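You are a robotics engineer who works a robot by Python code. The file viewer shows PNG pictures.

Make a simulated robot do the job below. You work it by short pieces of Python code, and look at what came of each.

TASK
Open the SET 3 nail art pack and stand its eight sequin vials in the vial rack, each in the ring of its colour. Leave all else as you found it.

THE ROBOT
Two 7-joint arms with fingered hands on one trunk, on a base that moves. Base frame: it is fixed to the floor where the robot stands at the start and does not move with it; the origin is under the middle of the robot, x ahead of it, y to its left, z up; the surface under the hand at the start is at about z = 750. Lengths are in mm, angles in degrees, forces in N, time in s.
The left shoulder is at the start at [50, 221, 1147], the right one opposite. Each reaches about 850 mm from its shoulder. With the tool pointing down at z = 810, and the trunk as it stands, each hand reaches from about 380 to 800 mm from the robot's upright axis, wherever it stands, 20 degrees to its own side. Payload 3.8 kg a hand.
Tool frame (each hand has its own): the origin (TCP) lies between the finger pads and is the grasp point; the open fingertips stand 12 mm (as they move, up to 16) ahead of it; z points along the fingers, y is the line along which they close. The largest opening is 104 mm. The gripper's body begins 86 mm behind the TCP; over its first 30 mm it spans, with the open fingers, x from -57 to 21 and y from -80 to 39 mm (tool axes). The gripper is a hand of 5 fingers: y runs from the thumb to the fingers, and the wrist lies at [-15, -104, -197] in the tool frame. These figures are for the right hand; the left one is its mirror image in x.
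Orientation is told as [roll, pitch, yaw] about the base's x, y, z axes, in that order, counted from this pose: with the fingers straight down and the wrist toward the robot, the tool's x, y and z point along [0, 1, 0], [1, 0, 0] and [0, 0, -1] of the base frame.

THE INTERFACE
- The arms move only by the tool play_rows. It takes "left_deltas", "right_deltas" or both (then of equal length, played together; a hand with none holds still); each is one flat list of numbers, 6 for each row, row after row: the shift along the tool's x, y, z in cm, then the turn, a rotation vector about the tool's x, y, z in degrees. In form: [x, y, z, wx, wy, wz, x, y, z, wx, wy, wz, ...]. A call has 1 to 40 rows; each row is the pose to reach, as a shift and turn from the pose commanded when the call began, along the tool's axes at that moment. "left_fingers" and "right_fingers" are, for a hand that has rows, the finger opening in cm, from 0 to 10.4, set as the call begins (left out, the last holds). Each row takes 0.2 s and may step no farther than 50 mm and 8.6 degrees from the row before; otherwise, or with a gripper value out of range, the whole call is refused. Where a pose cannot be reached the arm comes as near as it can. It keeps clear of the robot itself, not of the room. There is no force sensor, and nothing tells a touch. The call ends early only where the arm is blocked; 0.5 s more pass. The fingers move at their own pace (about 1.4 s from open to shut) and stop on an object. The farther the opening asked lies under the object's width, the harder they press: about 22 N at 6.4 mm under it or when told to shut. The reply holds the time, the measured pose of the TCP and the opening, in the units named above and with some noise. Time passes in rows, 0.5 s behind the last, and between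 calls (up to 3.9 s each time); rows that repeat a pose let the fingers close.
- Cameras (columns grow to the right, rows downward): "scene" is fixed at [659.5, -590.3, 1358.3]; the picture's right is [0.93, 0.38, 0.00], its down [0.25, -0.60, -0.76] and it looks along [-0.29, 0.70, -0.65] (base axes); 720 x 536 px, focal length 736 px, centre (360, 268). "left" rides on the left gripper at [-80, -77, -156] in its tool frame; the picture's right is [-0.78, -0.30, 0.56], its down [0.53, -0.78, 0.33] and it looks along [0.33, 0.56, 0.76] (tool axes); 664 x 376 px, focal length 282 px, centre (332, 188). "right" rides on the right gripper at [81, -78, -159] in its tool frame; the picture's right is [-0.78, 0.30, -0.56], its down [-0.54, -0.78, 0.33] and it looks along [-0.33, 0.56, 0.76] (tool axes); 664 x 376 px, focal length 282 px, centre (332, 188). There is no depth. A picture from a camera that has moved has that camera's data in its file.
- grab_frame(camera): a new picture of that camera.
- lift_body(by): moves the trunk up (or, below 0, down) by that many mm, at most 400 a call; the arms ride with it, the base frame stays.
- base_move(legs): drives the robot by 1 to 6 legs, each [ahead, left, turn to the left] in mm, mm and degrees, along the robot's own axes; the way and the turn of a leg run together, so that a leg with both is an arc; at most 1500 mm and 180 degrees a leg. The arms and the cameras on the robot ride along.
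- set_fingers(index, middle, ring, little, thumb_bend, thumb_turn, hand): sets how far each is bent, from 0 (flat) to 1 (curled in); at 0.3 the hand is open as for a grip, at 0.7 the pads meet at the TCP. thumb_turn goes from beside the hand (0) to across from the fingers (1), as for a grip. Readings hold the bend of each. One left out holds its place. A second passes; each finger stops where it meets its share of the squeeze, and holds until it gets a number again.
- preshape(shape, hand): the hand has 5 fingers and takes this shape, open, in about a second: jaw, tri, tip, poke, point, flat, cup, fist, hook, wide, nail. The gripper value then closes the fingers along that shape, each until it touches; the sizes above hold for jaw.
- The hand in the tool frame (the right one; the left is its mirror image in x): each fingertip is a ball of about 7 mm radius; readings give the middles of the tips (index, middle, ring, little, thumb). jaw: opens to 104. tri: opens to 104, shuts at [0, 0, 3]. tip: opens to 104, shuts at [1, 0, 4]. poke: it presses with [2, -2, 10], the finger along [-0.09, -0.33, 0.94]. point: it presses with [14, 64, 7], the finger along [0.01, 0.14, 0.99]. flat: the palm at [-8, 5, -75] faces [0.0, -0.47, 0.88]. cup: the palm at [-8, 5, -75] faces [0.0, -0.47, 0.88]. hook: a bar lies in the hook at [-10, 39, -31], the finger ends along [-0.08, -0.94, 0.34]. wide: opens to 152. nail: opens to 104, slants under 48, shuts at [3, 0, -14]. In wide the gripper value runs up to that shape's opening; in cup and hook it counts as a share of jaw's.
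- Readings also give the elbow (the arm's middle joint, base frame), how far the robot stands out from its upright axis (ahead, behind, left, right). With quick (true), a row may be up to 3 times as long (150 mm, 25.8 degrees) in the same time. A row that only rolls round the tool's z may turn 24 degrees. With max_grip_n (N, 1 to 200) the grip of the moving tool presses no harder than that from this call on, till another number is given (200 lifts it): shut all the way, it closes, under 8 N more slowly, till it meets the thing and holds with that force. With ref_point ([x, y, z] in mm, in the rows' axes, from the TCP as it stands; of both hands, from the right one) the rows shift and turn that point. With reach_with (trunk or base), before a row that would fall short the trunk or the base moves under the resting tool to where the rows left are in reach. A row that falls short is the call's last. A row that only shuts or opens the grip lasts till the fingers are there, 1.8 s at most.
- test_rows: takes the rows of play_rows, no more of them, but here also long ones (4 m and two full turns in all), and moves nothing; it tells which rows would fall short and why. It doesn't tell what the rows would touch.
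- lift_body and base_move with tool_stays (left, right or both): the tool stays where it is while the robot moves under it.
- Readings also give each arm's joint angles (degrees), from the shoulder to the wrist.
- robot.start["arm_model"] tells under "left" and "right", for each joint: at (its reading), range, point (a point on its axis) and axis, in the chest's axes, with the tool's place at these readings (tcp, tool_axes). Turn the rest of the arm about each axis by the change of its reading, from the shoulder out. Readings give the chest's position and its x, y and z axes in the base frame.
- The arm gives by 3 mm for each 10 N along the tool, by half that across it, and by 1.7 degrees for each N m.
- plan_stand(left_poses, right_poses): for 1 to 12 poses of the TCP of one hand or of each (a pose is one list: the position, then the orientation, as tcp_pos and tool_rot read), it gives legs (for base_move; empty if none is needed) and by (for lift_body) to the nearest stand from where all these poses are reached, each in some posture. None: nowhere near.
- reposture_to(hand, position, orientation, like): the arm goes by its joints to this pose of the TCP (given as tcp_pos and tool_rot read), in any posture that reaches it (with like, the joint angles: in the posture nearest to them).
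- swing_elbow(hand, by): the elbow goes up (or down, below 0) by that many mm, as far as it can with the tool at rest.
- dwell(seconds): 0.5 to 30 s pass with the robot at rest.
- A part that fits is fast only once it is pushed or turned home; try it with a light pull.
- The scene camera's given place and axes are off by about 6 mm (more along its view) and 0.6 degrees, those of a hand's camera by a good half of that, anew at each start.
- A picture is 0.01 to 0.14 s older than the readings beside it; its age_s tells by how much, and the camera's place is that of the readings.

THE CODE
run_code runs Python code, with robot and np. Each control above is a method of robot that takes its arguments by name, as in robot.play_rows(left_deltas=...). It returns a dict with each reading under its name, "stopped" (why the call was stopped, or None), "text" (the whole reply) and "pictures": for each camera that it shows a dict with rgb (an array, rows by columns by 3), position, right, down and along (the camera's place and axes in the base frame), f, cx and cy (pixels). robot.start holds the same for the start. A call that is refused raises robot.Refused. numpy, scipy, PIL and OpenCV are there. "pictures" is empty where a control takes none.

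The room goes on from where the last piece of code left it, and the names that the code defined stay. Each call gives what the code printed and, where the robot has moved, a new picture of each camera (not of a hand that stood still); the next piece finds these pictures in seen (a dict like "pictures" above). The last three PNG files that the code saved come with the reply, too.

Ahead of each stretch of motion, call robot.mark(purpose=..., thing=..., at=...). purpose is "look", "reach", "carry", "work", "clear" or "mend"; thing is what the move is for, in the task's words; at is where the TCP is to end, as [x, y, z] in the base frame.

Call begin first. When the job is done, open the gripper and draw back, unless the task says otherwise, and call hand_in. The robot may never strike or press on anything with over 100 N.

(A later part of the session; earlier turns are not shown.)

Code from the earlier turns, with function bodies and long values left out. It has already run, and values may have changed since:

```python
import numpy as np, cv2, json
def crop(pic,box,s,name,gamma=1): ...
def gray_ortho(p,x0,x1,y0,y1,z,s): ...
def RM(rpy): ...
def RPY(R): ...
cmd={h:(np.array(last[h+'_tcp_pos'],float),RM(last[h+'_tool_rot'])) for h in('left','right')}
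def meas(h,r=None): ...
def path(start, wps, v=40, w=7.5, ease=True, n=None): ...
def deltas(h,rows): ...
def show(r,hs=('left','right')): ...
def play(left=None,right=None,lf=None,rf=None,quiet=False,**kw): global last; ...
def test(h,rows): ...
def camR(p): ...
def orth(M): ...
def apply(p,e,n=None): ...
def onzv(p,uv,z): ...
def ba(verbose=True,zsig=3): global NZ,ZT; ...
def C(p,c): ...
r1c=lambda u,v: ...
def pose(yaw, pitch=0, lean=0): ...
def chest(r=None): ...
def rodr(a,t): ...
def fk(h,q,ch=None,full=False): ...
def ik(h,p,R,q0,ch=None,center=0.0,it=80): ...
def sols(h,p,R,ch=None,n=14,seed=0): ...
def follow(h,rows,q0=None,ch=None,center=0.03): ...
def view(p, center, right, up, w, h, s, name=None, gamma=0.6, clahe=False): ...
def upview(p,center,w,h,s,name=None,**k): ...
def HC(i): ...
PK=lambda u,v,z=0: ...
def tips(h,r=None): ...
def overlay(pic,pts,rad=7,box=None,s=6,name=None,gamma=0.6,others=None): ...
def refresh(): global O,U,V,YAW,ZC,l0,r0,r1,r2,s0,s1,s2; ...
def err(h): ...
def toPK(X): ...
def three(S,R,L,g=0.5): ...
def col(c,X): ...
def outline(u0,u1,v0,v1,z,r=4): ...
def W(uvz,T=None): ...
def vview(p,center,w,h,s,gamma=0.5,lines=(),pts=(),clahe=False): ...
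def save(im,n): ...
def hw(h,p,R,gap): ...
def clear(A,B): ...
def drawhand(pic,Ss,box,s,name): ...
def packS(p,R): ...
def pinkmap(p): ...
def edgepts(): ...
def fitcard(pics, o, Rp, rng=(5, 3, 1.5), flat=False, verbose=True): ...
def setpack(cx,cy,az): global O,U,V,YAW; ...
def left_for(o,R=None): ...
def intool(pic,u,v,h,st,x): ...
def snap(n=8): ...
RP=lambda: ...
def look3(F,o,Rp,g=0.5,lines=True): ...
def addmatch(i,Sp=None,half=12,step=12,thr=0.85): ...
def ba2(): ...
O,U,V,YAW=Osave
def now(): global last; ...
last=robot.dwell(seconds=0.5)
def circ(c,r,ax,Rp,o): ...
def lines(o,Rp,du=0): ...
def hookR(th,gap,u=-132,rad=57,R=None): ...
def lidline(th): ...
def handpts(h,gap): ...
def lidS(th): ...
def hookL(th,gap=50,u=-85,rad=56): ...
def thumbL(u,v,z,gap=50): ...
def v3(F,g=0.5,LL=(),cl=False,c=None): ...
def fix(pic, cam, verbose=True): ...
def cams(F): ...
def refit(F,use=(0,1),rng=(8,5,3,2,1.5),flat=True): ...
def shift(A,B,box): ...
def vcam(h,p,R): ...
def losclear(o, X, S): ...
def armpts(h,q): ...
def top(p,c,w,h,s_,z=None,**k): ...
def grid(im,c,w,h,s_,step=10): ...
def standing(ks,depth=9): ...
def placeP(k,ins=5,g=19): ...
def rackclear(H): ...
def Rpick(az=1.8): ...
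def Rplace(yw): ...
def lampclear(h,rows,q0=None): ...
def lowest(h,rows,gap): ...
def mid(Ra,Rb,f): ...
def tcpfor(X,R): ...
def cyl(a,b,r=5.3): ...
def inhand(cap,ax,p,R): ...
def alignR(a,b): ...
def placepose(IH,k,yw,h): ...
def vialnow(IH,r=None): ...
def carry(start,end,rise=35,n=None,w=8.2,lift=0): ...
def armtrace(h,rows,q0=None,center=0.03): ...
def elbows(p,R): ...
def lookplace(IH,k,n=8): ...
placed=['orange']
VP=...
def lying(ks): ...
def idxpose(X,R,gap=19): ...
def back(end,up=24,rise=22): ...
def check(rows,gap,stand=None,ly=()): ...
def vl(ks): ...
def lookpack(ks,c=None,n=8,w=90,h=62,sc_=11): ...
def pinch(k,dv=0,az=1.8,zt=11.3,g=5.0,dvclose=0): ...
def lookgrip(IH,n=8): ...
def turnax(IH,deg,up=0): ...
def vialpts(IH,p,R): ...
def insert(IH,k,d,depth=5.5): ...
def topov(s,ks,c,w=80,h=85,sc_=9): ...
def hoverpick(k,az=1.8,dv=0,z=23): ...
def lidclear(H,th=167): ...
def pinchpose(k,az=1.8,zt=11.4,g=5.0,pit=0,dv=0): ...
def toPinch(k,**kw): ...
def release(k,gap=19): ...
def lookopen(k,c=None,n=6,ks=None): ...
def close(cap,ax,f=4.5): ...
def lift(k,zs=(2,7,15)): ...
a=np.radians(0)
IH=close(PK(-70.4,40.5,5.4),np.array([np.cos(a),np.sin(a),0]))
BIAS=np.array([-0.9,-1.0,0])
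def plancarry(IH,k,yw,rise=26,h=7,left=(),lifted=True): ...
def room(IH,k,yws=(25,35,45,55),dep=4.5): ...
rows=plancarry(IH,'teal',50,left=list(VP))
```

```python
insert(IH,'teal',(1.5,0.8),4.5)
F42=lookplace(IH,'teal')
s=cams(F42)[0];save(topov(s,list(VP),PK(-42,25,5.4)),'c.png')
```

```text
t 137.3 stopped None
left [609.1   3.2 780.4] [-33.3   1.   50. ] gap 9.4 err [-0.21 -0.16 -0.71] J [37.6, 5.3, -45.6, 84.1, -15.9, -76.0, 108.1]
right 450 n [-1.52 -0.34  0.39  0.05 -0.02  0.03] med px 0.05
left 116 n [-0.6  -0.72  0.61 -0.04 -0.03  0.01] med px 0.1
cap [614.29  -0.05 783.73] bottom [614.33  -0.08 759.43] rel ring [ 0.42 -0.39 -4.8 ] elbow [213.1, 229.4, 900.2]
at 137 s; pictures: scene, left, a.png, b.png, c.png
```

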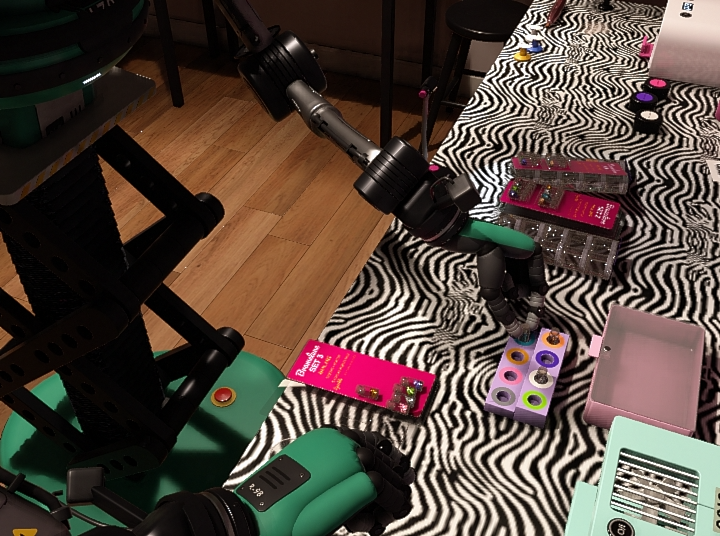

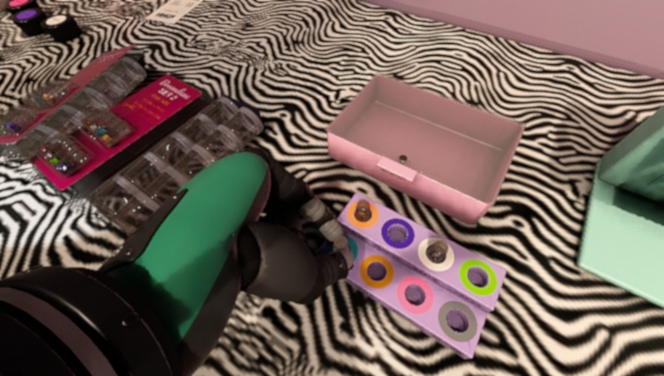

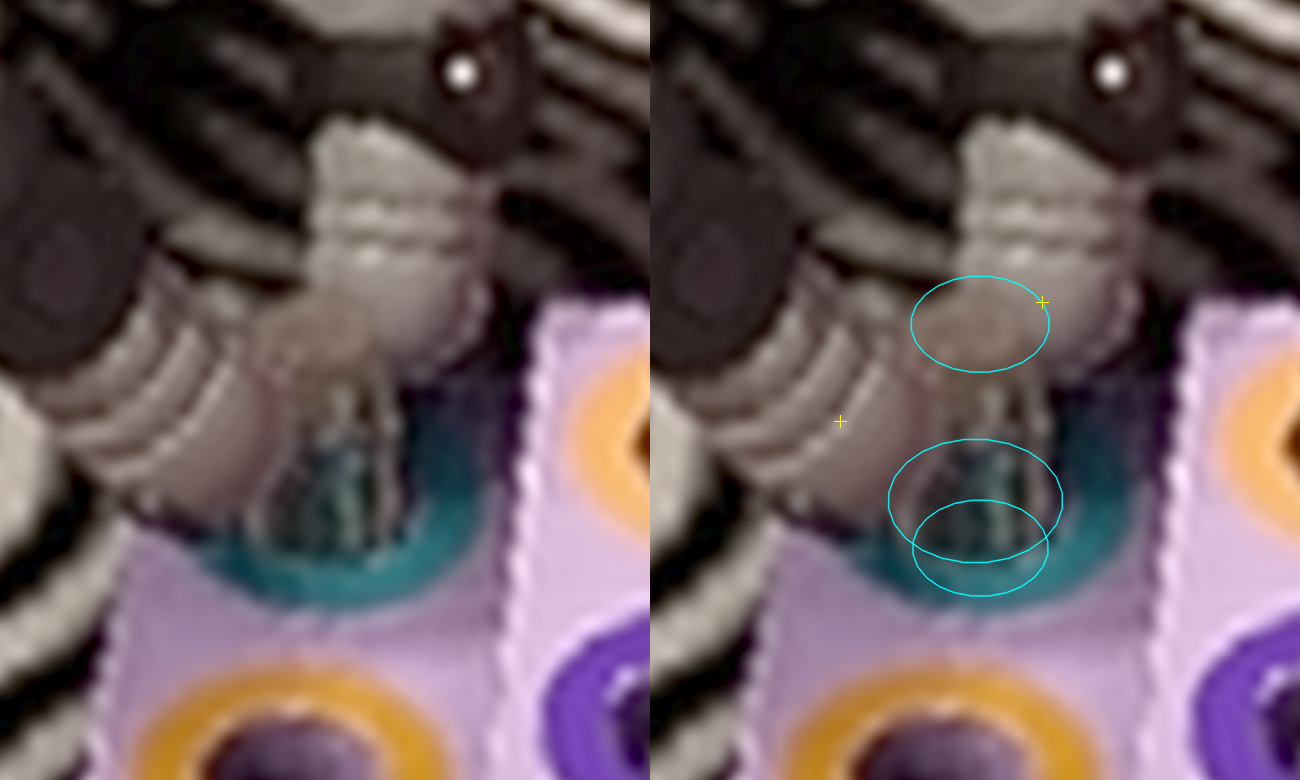

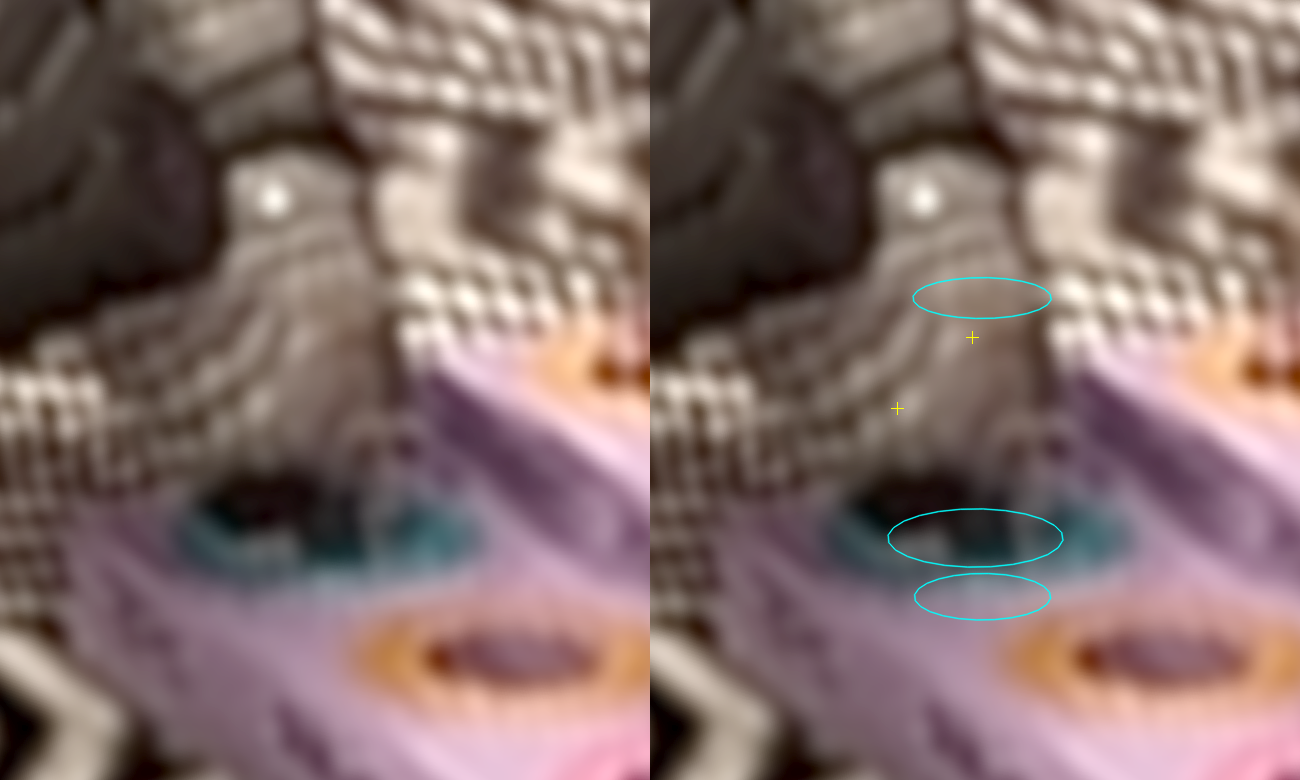

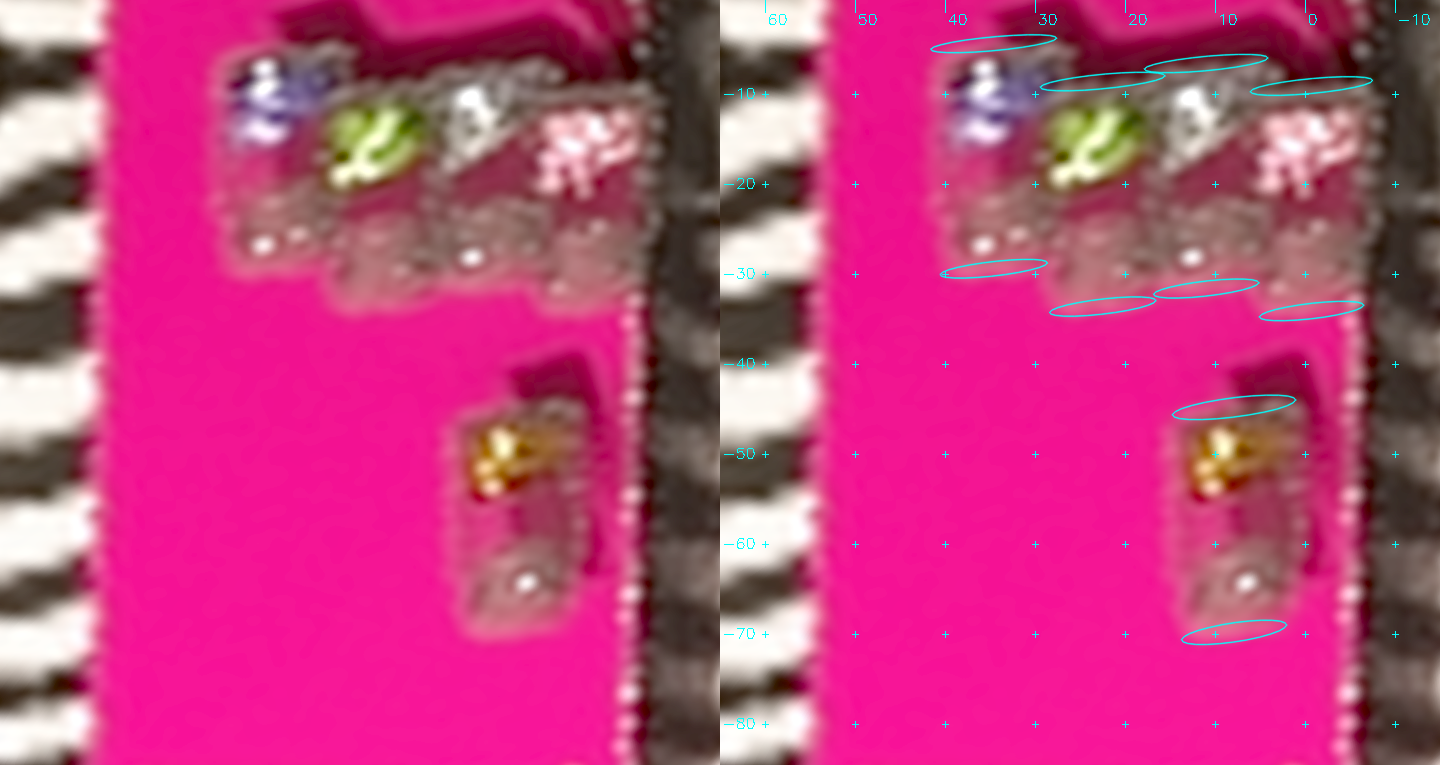

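```python
placed.append('teal')
pg,R,cap,ax=pinchpose('gold',az=1.2,g=6.5,zt=10.9,dv=0.3)
rows=back((pg+[0,0,11],R),rise=24);check(rows,15,ly=list(VP))
release('teal',15)
robot.mark(purpose='reach',thing='gold sequin vial',at=list(rows[-1][0]))
play(left=rows)
F43=lookopen('gold')
s,r_,l=cams(F43);save(np.hstack([vview(s,np.array([628,-45,772.]),85,105,8,0.8),vview(r_,np.array([628,-45,772.]),110,105,8,0.8)]),'c.png')
```

```text
n 23 lamp 107 standing [2, 7, 17, 19, 21, 25, 32, 41, 53, 66, 78, 89, 102, 115, 129, 141, 152, 162, 166, 168, 168, 167, 167]
low [26, 36, 50, 51, 52, 52, 52, 53, 52, 52, 52, 51, 50, 49, 47, 45, 44, 41, 39, 36, 33, 29, 23]
lying [103, 106, 110, 106, 101, 95, 87, 79, 70, 61, 52, 45, 39, 34, 32, 32, 32, 27, 23, 20, 17, 13, 8]
every row is in reach
t 138.4 stopped None
left [609.5   3.  780.3] [-33.3   1.   50. ] gap 15.1 err [ 0.19 -0.36 -0.81] J [37.6, 5.3, -45.6, 83.9, -15.9, -75.9, 108.1]
t 143.3 stopped None
left [ 471.9 -135.1  782.3] [ 57.    0.  -88.8] gap 15.8 err [0.79 0.08 0.67] J [67.9, 17.4, -102.9, 101.3, -11.1, -48.8, 17.3]
right 406 n [-1.54 -0.38  0.37  0.05 -0.02  0.04] med px 0.05
left 28 n [-0.07  0.13 -0.67 -0.03  0.    0.03] med px 0.15
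tips [array([-61.5,  -6.3,  19.4]), array([-62.5,  23.7,  21.1])] [-0.5, 15.2, 4.9] [0.2, -14.8, 2.8]
at 143 s; pictures: scene, left, a.png, b.png, c.png
```

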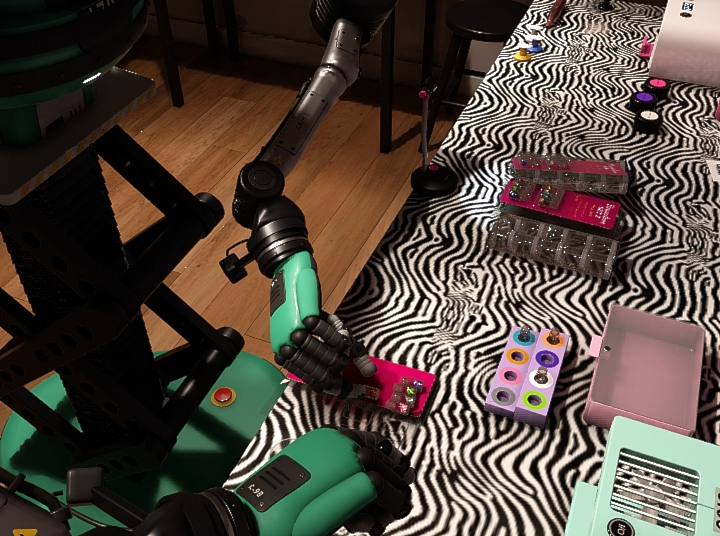

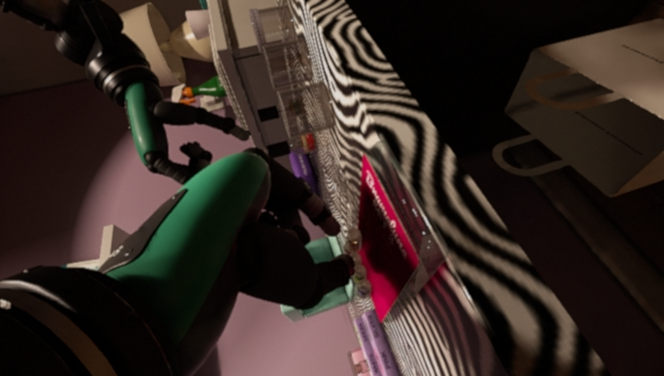

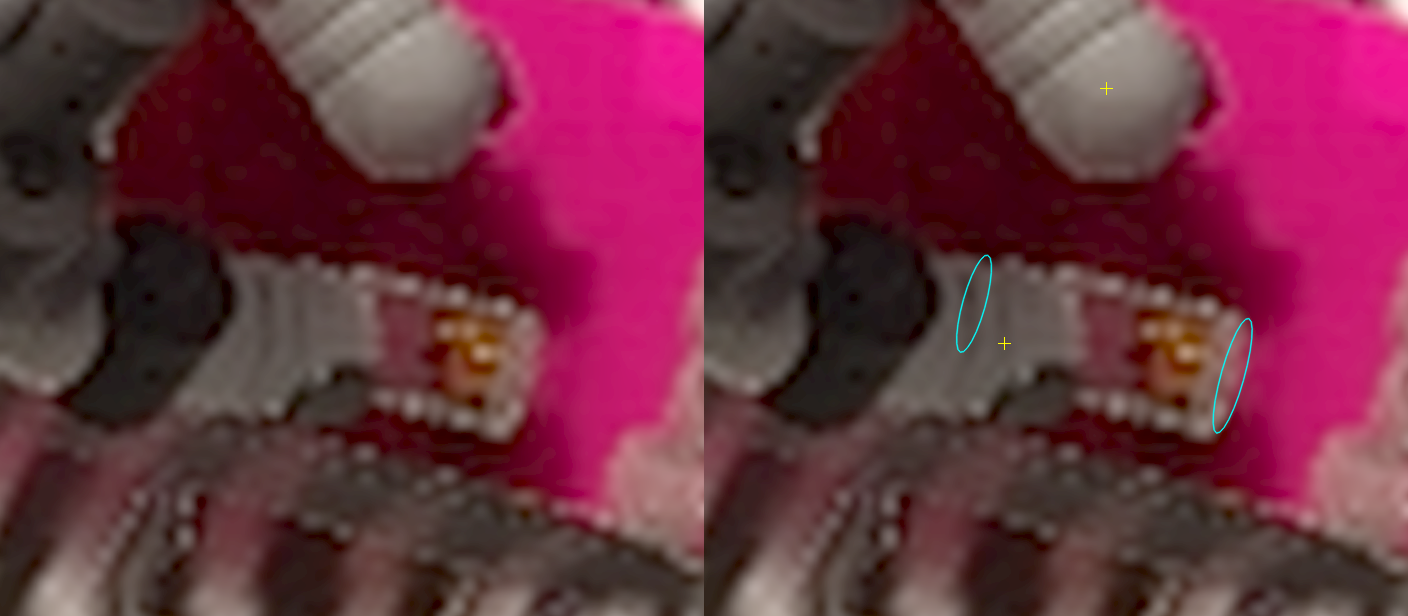

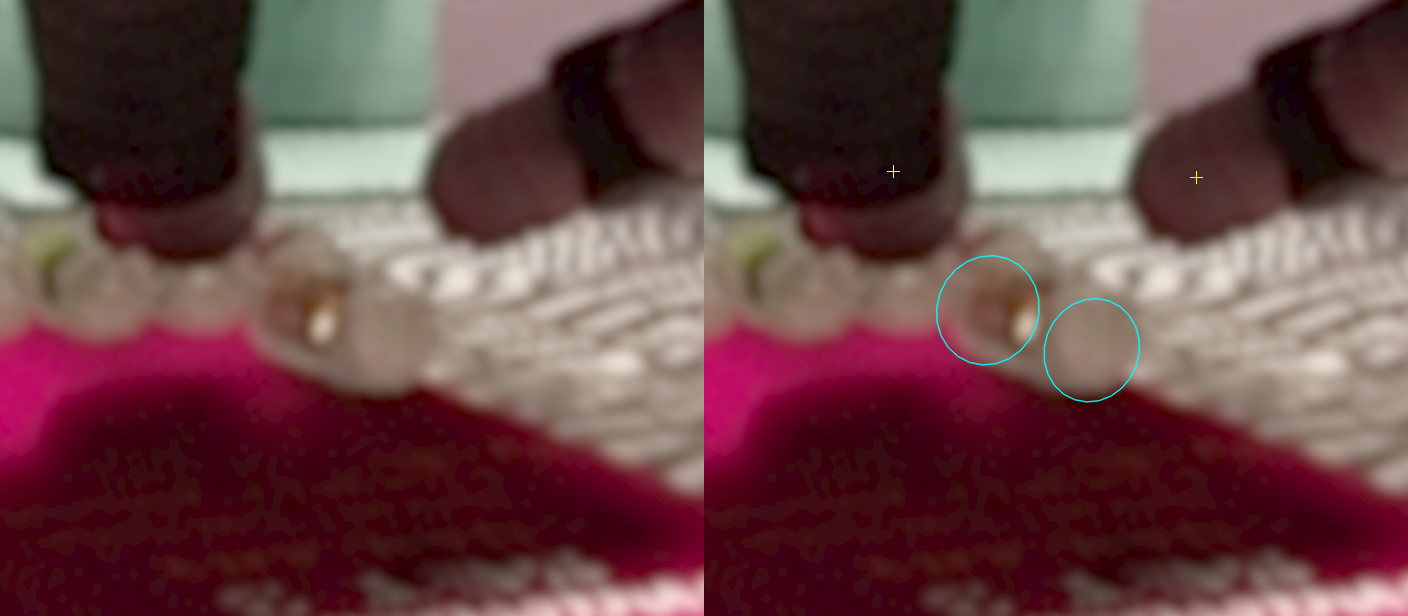

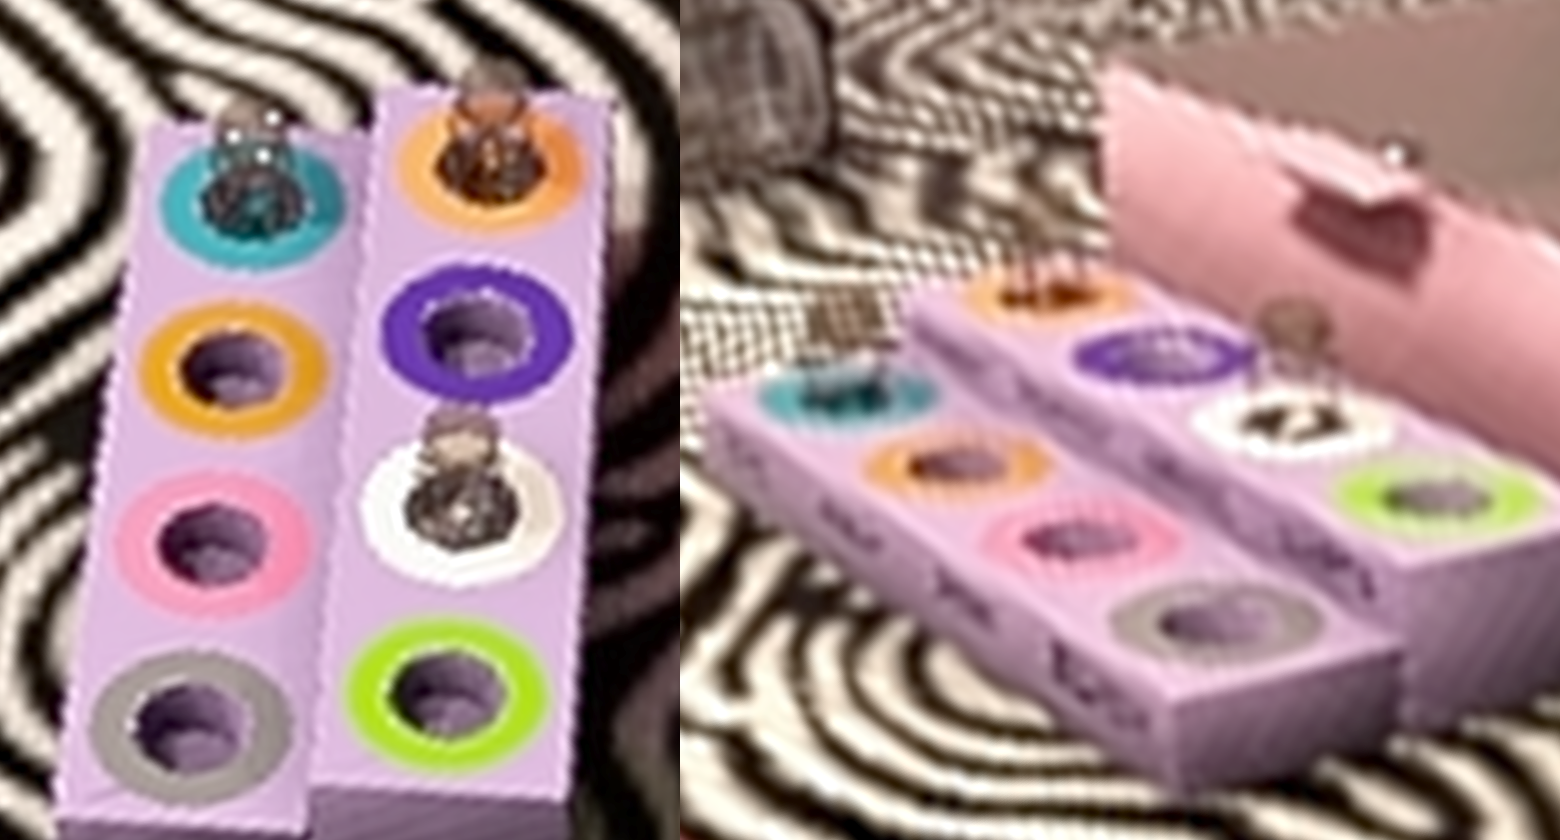

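```python
p0,R0c=cmd['left']
rows=[(p0-1.2*U+dv*V+[0,0,-dz],R0c) for dv,dz in((0.2,5),(1.0,8.2),(3.3,8.9),(5.6,9.2),(7.2,9.9),(7.0,11.3))]
robot.mark(purpose='reach',thing='gold sequin vial',at=list(rows[-1][0]))
play(left=rows)
VP['gold']=(-69.5,14.5)
F44=lookopen('gold')
```

```text
t 144.9 stopped None
left [ 470.7 -130.3  771. ] [ 56.9   0.  -88.8] gap 15.8 err [ 1.01 -2.08  0.67] J [66.5, 18.4, -103.1, 100.9, -13.3, -47.9, 18.2]
right 432 n [-1.52 -0.41  0.39  0.05 -0.02  0.04] med px 0.06
left few matches 6
tips [array([-62.5,  -1.5,   8.1]), array([-63.6,  28.5,   9.8])] [-0.5, 15.2, 4.9] [0.2, -14.8, 2.8]
at 145 s; pictures: scene, left, a.png, b.png, c.png
```

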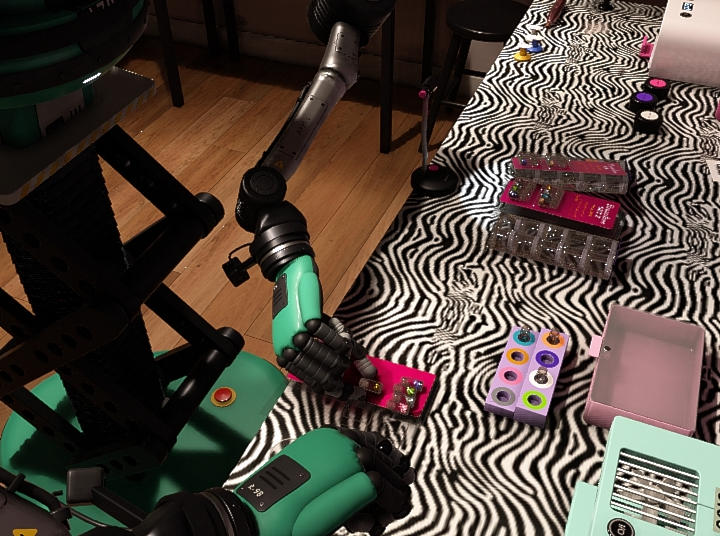

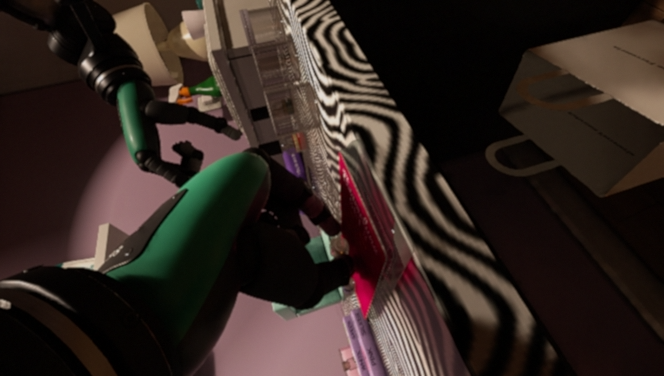

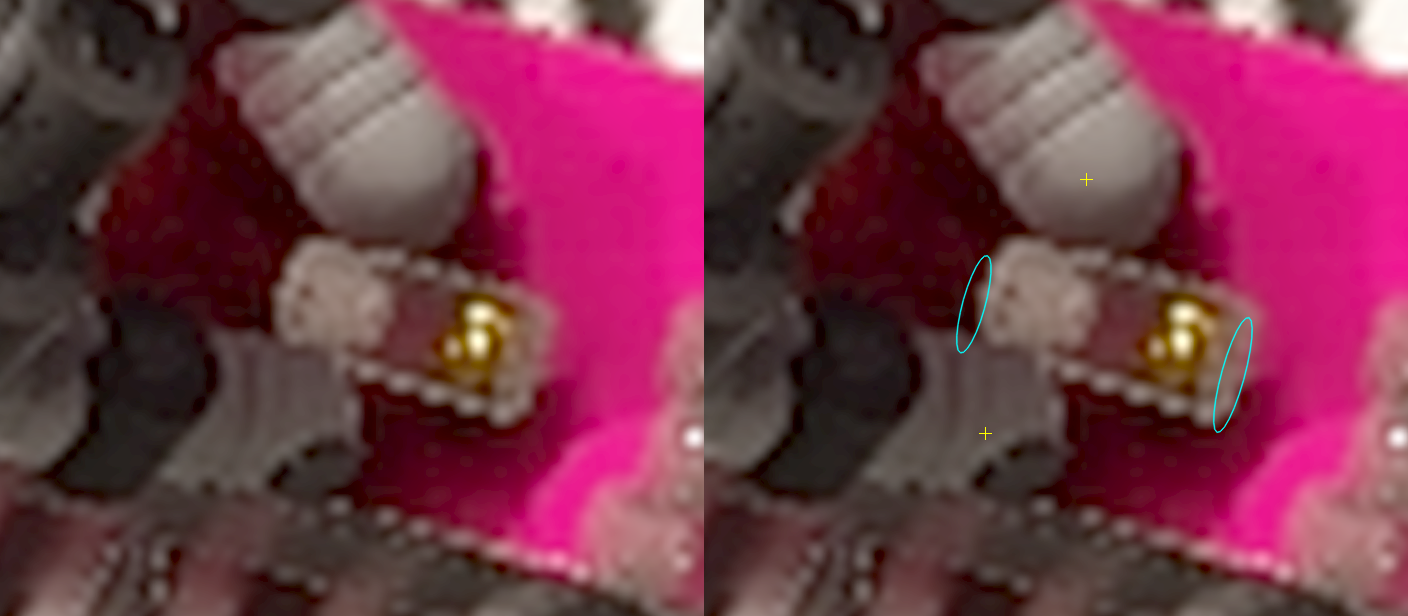

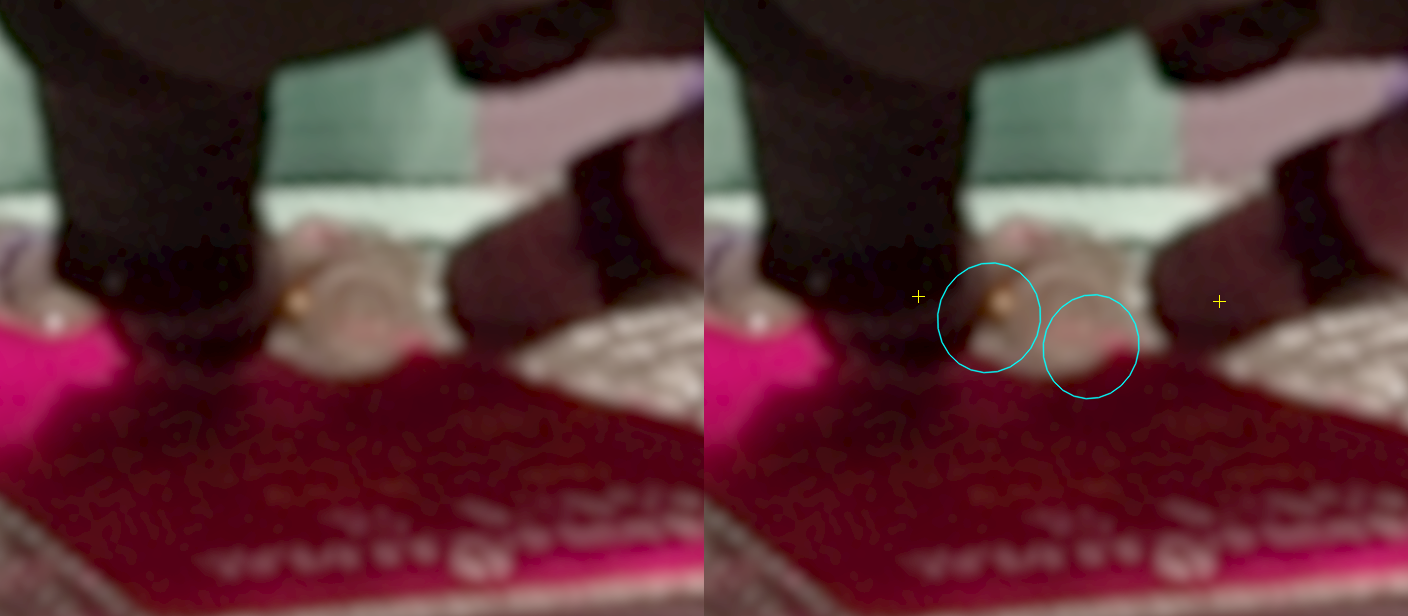

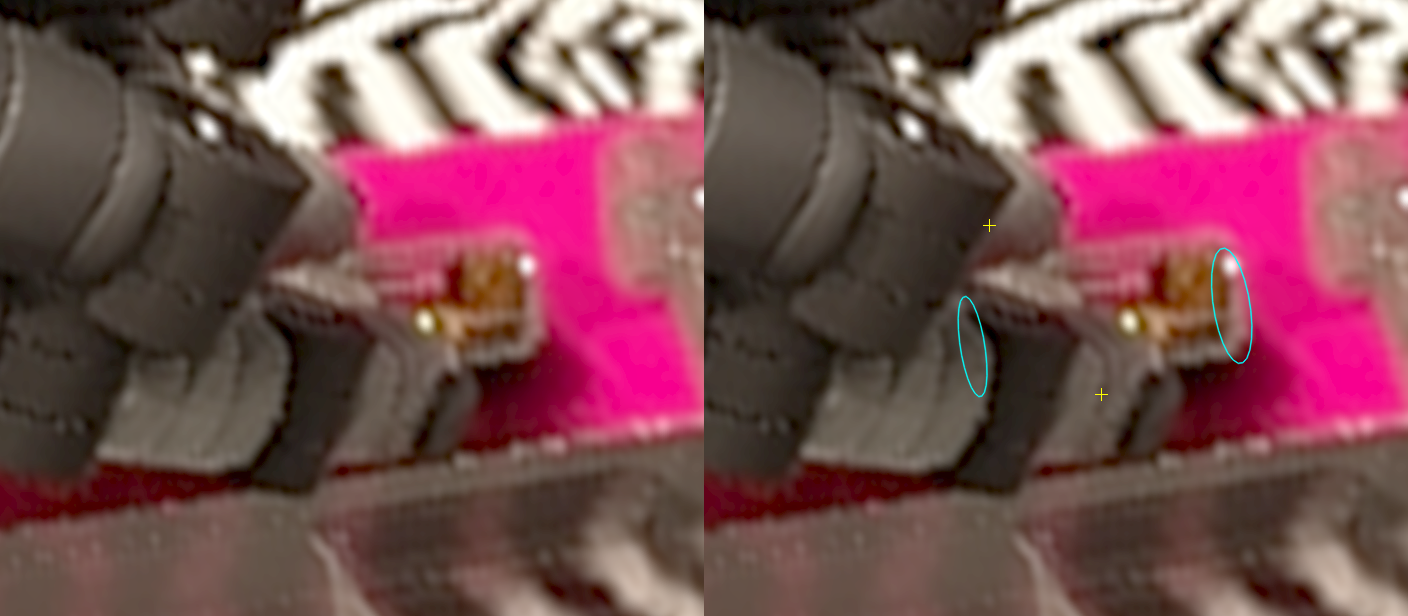

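```python
a=np.radians(1.2);IH=close(PK(-69.0,14.5,5.4),np.array([np.cos(a),np.sin(a),0]))
lift('gold');F45=lookgrip(IH)
```

```text
t 145.8 stopped None
left [ 470.9 -130.   771.3] [ 56.9   0.  -88.8] gap 6.2 err [ 1.21 -1.78  0.97] J [66.5, 18.4, -103.1, 100.9, -13.3, -47.9, 18.1]
tips [array([-63.5,   3.8,   8.5]), array([-63.2,  24.5,  10.5])] apart 20.8
{'cap': array([-6.73,  0.3 ,  0.8 ]), 'ax': array([ 0.55, -0.  ,  0.84])}
t 147.0 stopped None
left [ 470.5 -128.2  786. ] [ 56.9   0.  -88.8] gap 6.5 err [0.81 0.02 0.67] J [67.8, 18.9, -102.5, 103.0, -11.0, -49.0, 16.7]
[-1.1, 10.2, 3.8] [-0.5, -10.1, 3.2]
right 430 n [-1.49 -0.37  0.32  0.05 -0.03  0.04] med px 0.05
left 35 n [-0.91 -0.41 -0.69  0.03  0.01 -0.04] med px 0.18
at 147 s; pictures: scene, left, a.png, b.png, c.png
```

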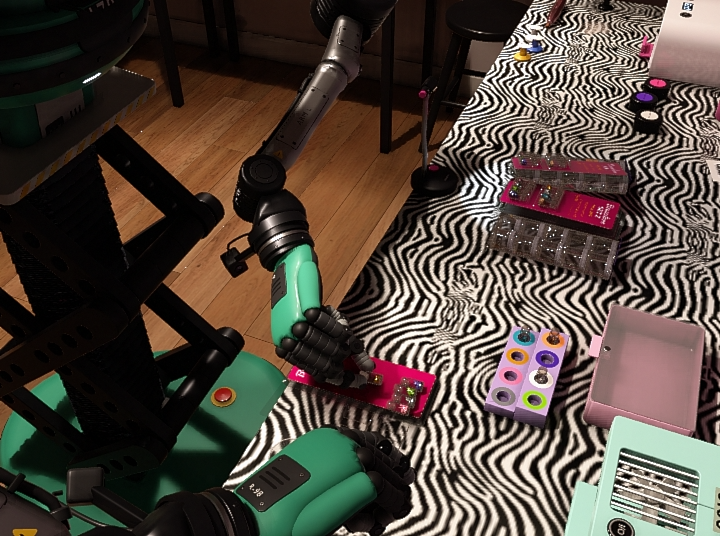

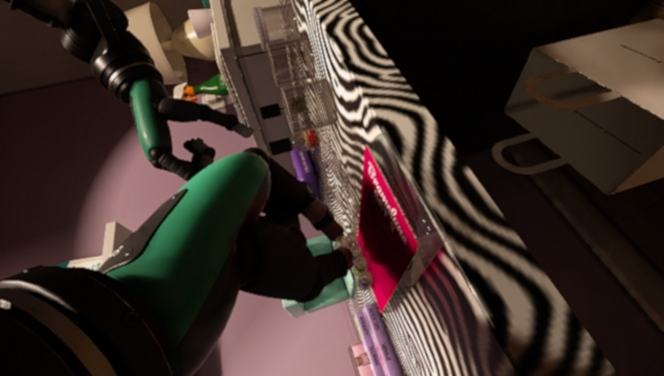

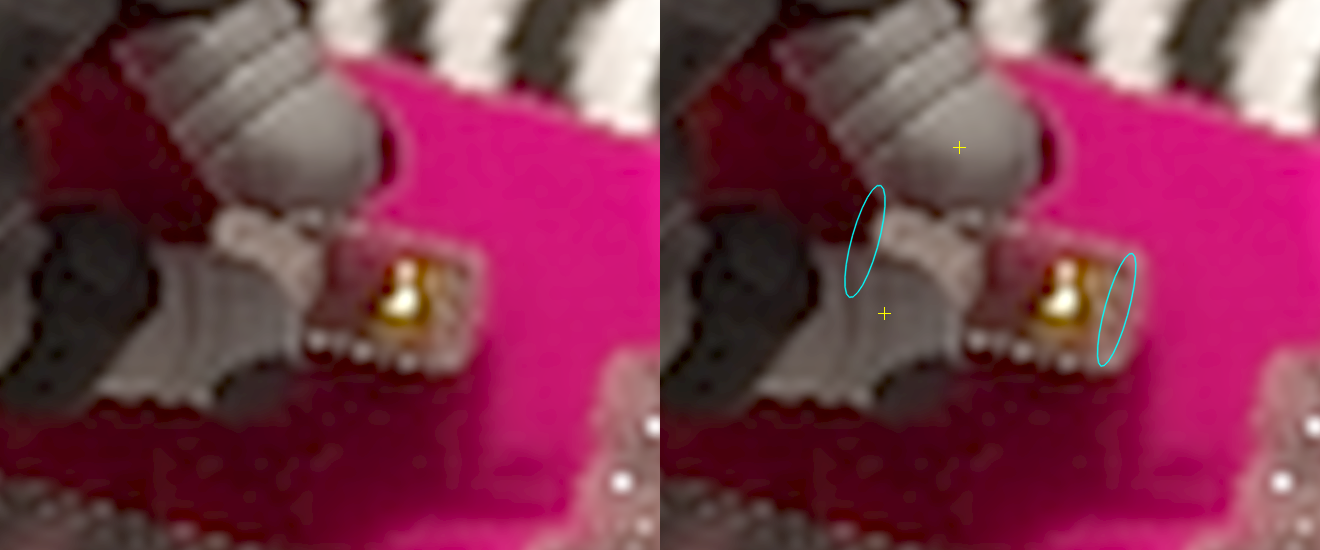

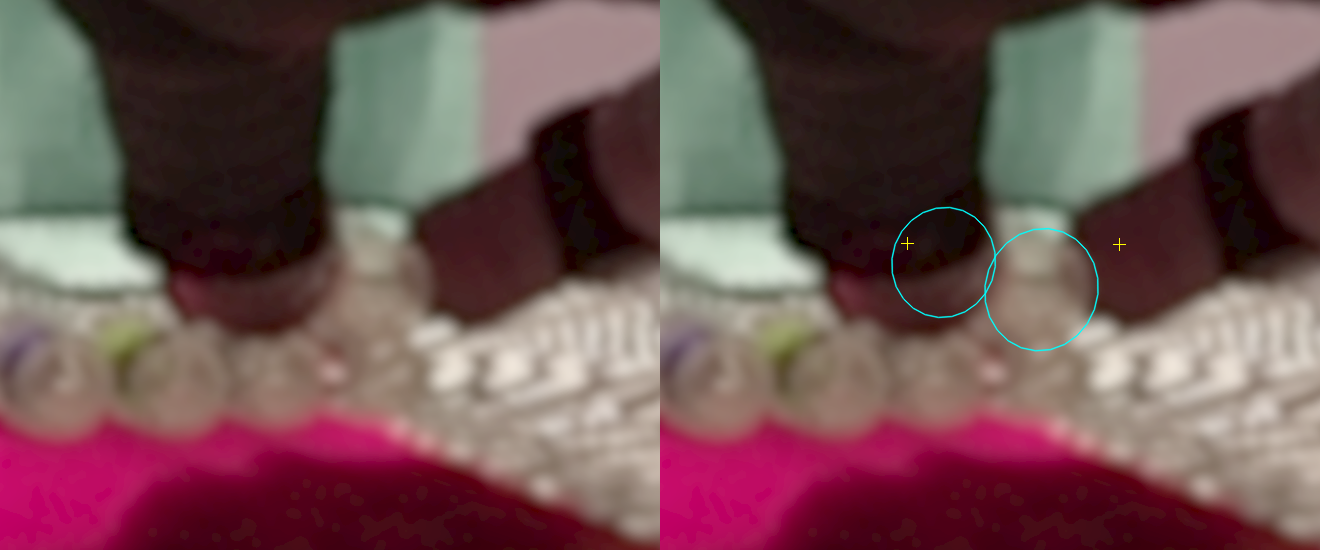

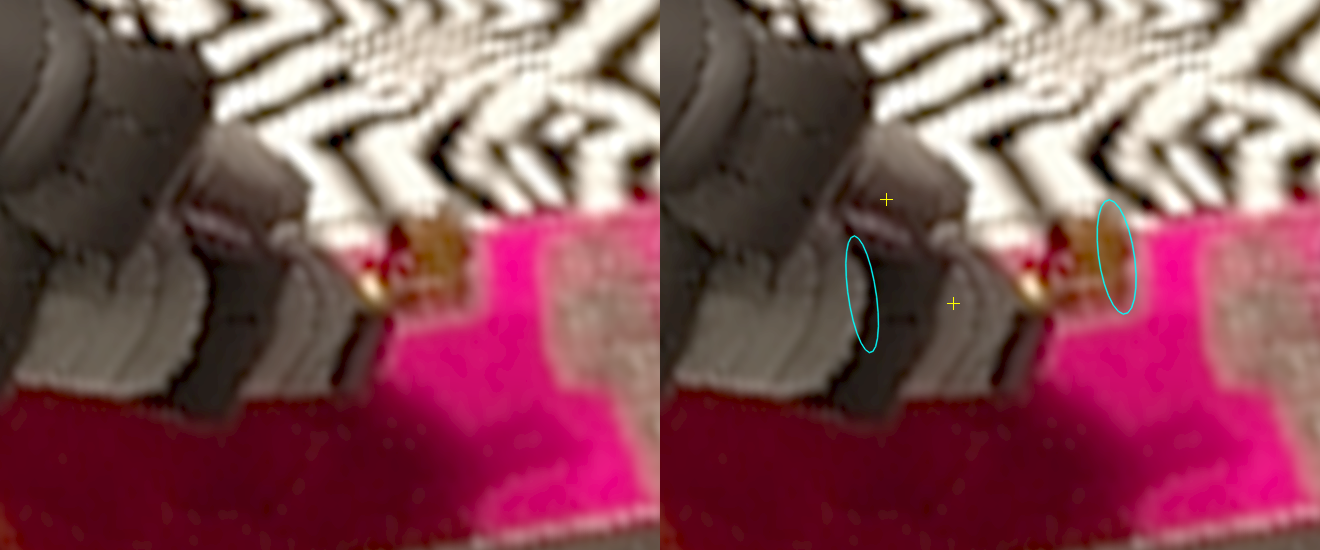

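```python
del VP['gold'];IH=turnax(IH,1.5);IH['cap']=IH['cap']+0.9*IH['ax']
room(IH,'gold',(35,40,45,50,55));BIAS=np.array([-0.2,-0.4,0])
rows=plancarry(IH,'gold',46,left=list(VP),rise=30)
```

```text
gold 35 [(np.float64(3.8), np.float64(5.2)), (np.float64(1.0), np.float64(4.9))]
gold 40 [(np.float64(4.5), np.float64(3.8)), (np.float64(1.8), np.float64(4.2))]
gold 45 [(np.float64(5.3), np.float64(2.6)), (np.float64(2.6), np.float64(2.7))]
gold 50 [(np.float64(6.1), np.float64(1.6)), (np.float64(3.6), np.float64(1.3))]
gold 55 [(np.float64(6.9), np.float64(0.8)), (np.float64(4.7), np.float64(0.1))]
n 20 lamp 115 standing [166, 163, 158, 151, 140, 128, 115, 101, 88, 76, 64, 55, 47, 41, 33, 27, 22, 17, 13, 9]
low [33, 38, 41, 44, 47, 49, 51, 52, 53, 54, 54, 54, 53, 52, 51, 49, 47, 44, 40, 34]
lying [29, 31, 32, 32, 31, 32, 35, 39, 44, 50, 58, 66, 72, 78, 83, 87, 89, 89, 88, 85]
every row is in reach
vial-standing [156, 152, 146, 137, 128, 117, 106, 95, 83, 72, 62, 52, 42, 34, 27, 23, 20, 19, 19, 19]
vial-rack [32, 36, 40, 43, 45, 47, 48, 49, 50, 48, 41, 35, 31, 28, 26, 22, 17, 14, 11, 5]
vial-lying [17, 19, 20, 23, 24, 27, 32, 38, 46, 55, 64, 74, 84, 93, 100, 105, 107, 107, 105, 105]
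at 147 s; pictures: scene
```

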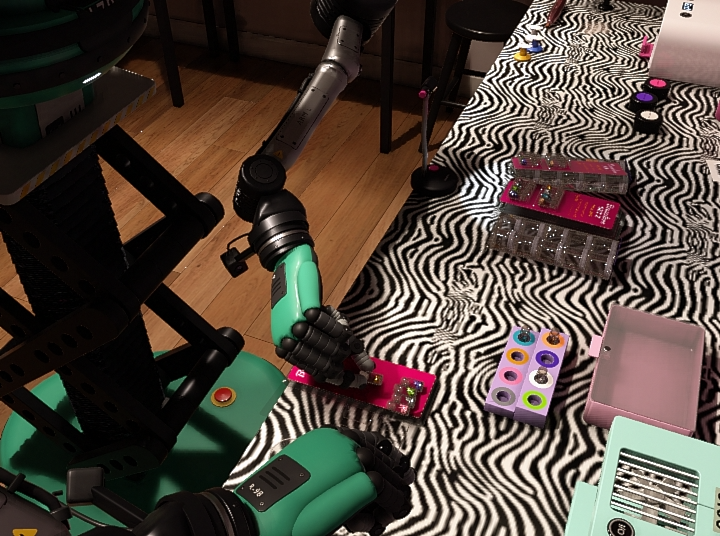

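```python
rows=plancarry(IH,'gold',41,left=list(VP),rise=30)
robot.mark(purpose='carry',thing='gold sequin vial',at=list(rows[-1][0]))
play(left=rows)
F46=lookplace(IH,'gold')
```

```text
n 20 lamp 111 standing [166, 163, 158, 151, 140, 128, 115, 101, 88, 76, 64, 54, 47, 41, 33, 27, 22, 17, 14, 10]
low [33, 38, 41, 44, 47, 49, 51, 53, 54, 54, 54, 54, 54, 52, 51, 49, 47, 44, 40, 34]
lying [29, 31, 32, 32, 31, 32, 35, 39, 44, 51, 59, 67, 74, 80, 85, 89, 91, 91, 89, 86]
every row is in reach
vial-standing [156, 152, 146, 137, 128, 117, 106, 94, 83, 72, 62, 52, 42, 34, 27, 23, 20, 19, 19, 19]
vial-rack [31, 36, 40, 43, 45, 47, 48, 49, 49, 48, 41, 35, 31, 28, 26, 22, 17, 14, 11, 5]
vial-lying [17, 19, 20, 22, 24, 27, 31, 38, 46, 55, 64, 74, 84, 93, 100, 105, 107, 107, 105, 105]
t 151.4 stopped None
left [609.9 -23.9 792.8] [-33.1  -1.6  41.4] gap 5.5 err [ 0.96  1.77 -0.48] J [39.8, 5.8, -48.4, 84.4, -12.9, -72.4, 102.8]
right 455 n [-1.51 -0.31  0.26  0.05 -0.02  0.04] med px 0.06
left 144 n [-0.18 -1.1   0.75 -0.13 -0.    0.04] med px 0.1
cap [614.18 -28.23 794.92] bottom [614.21 -28.2  770.62] rel ring [0.82 1.43 6.52] elbow [220.2, 228.6, 907.6]
at 151 s; pictures: scene, left, a.png, b.png, c.png
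```

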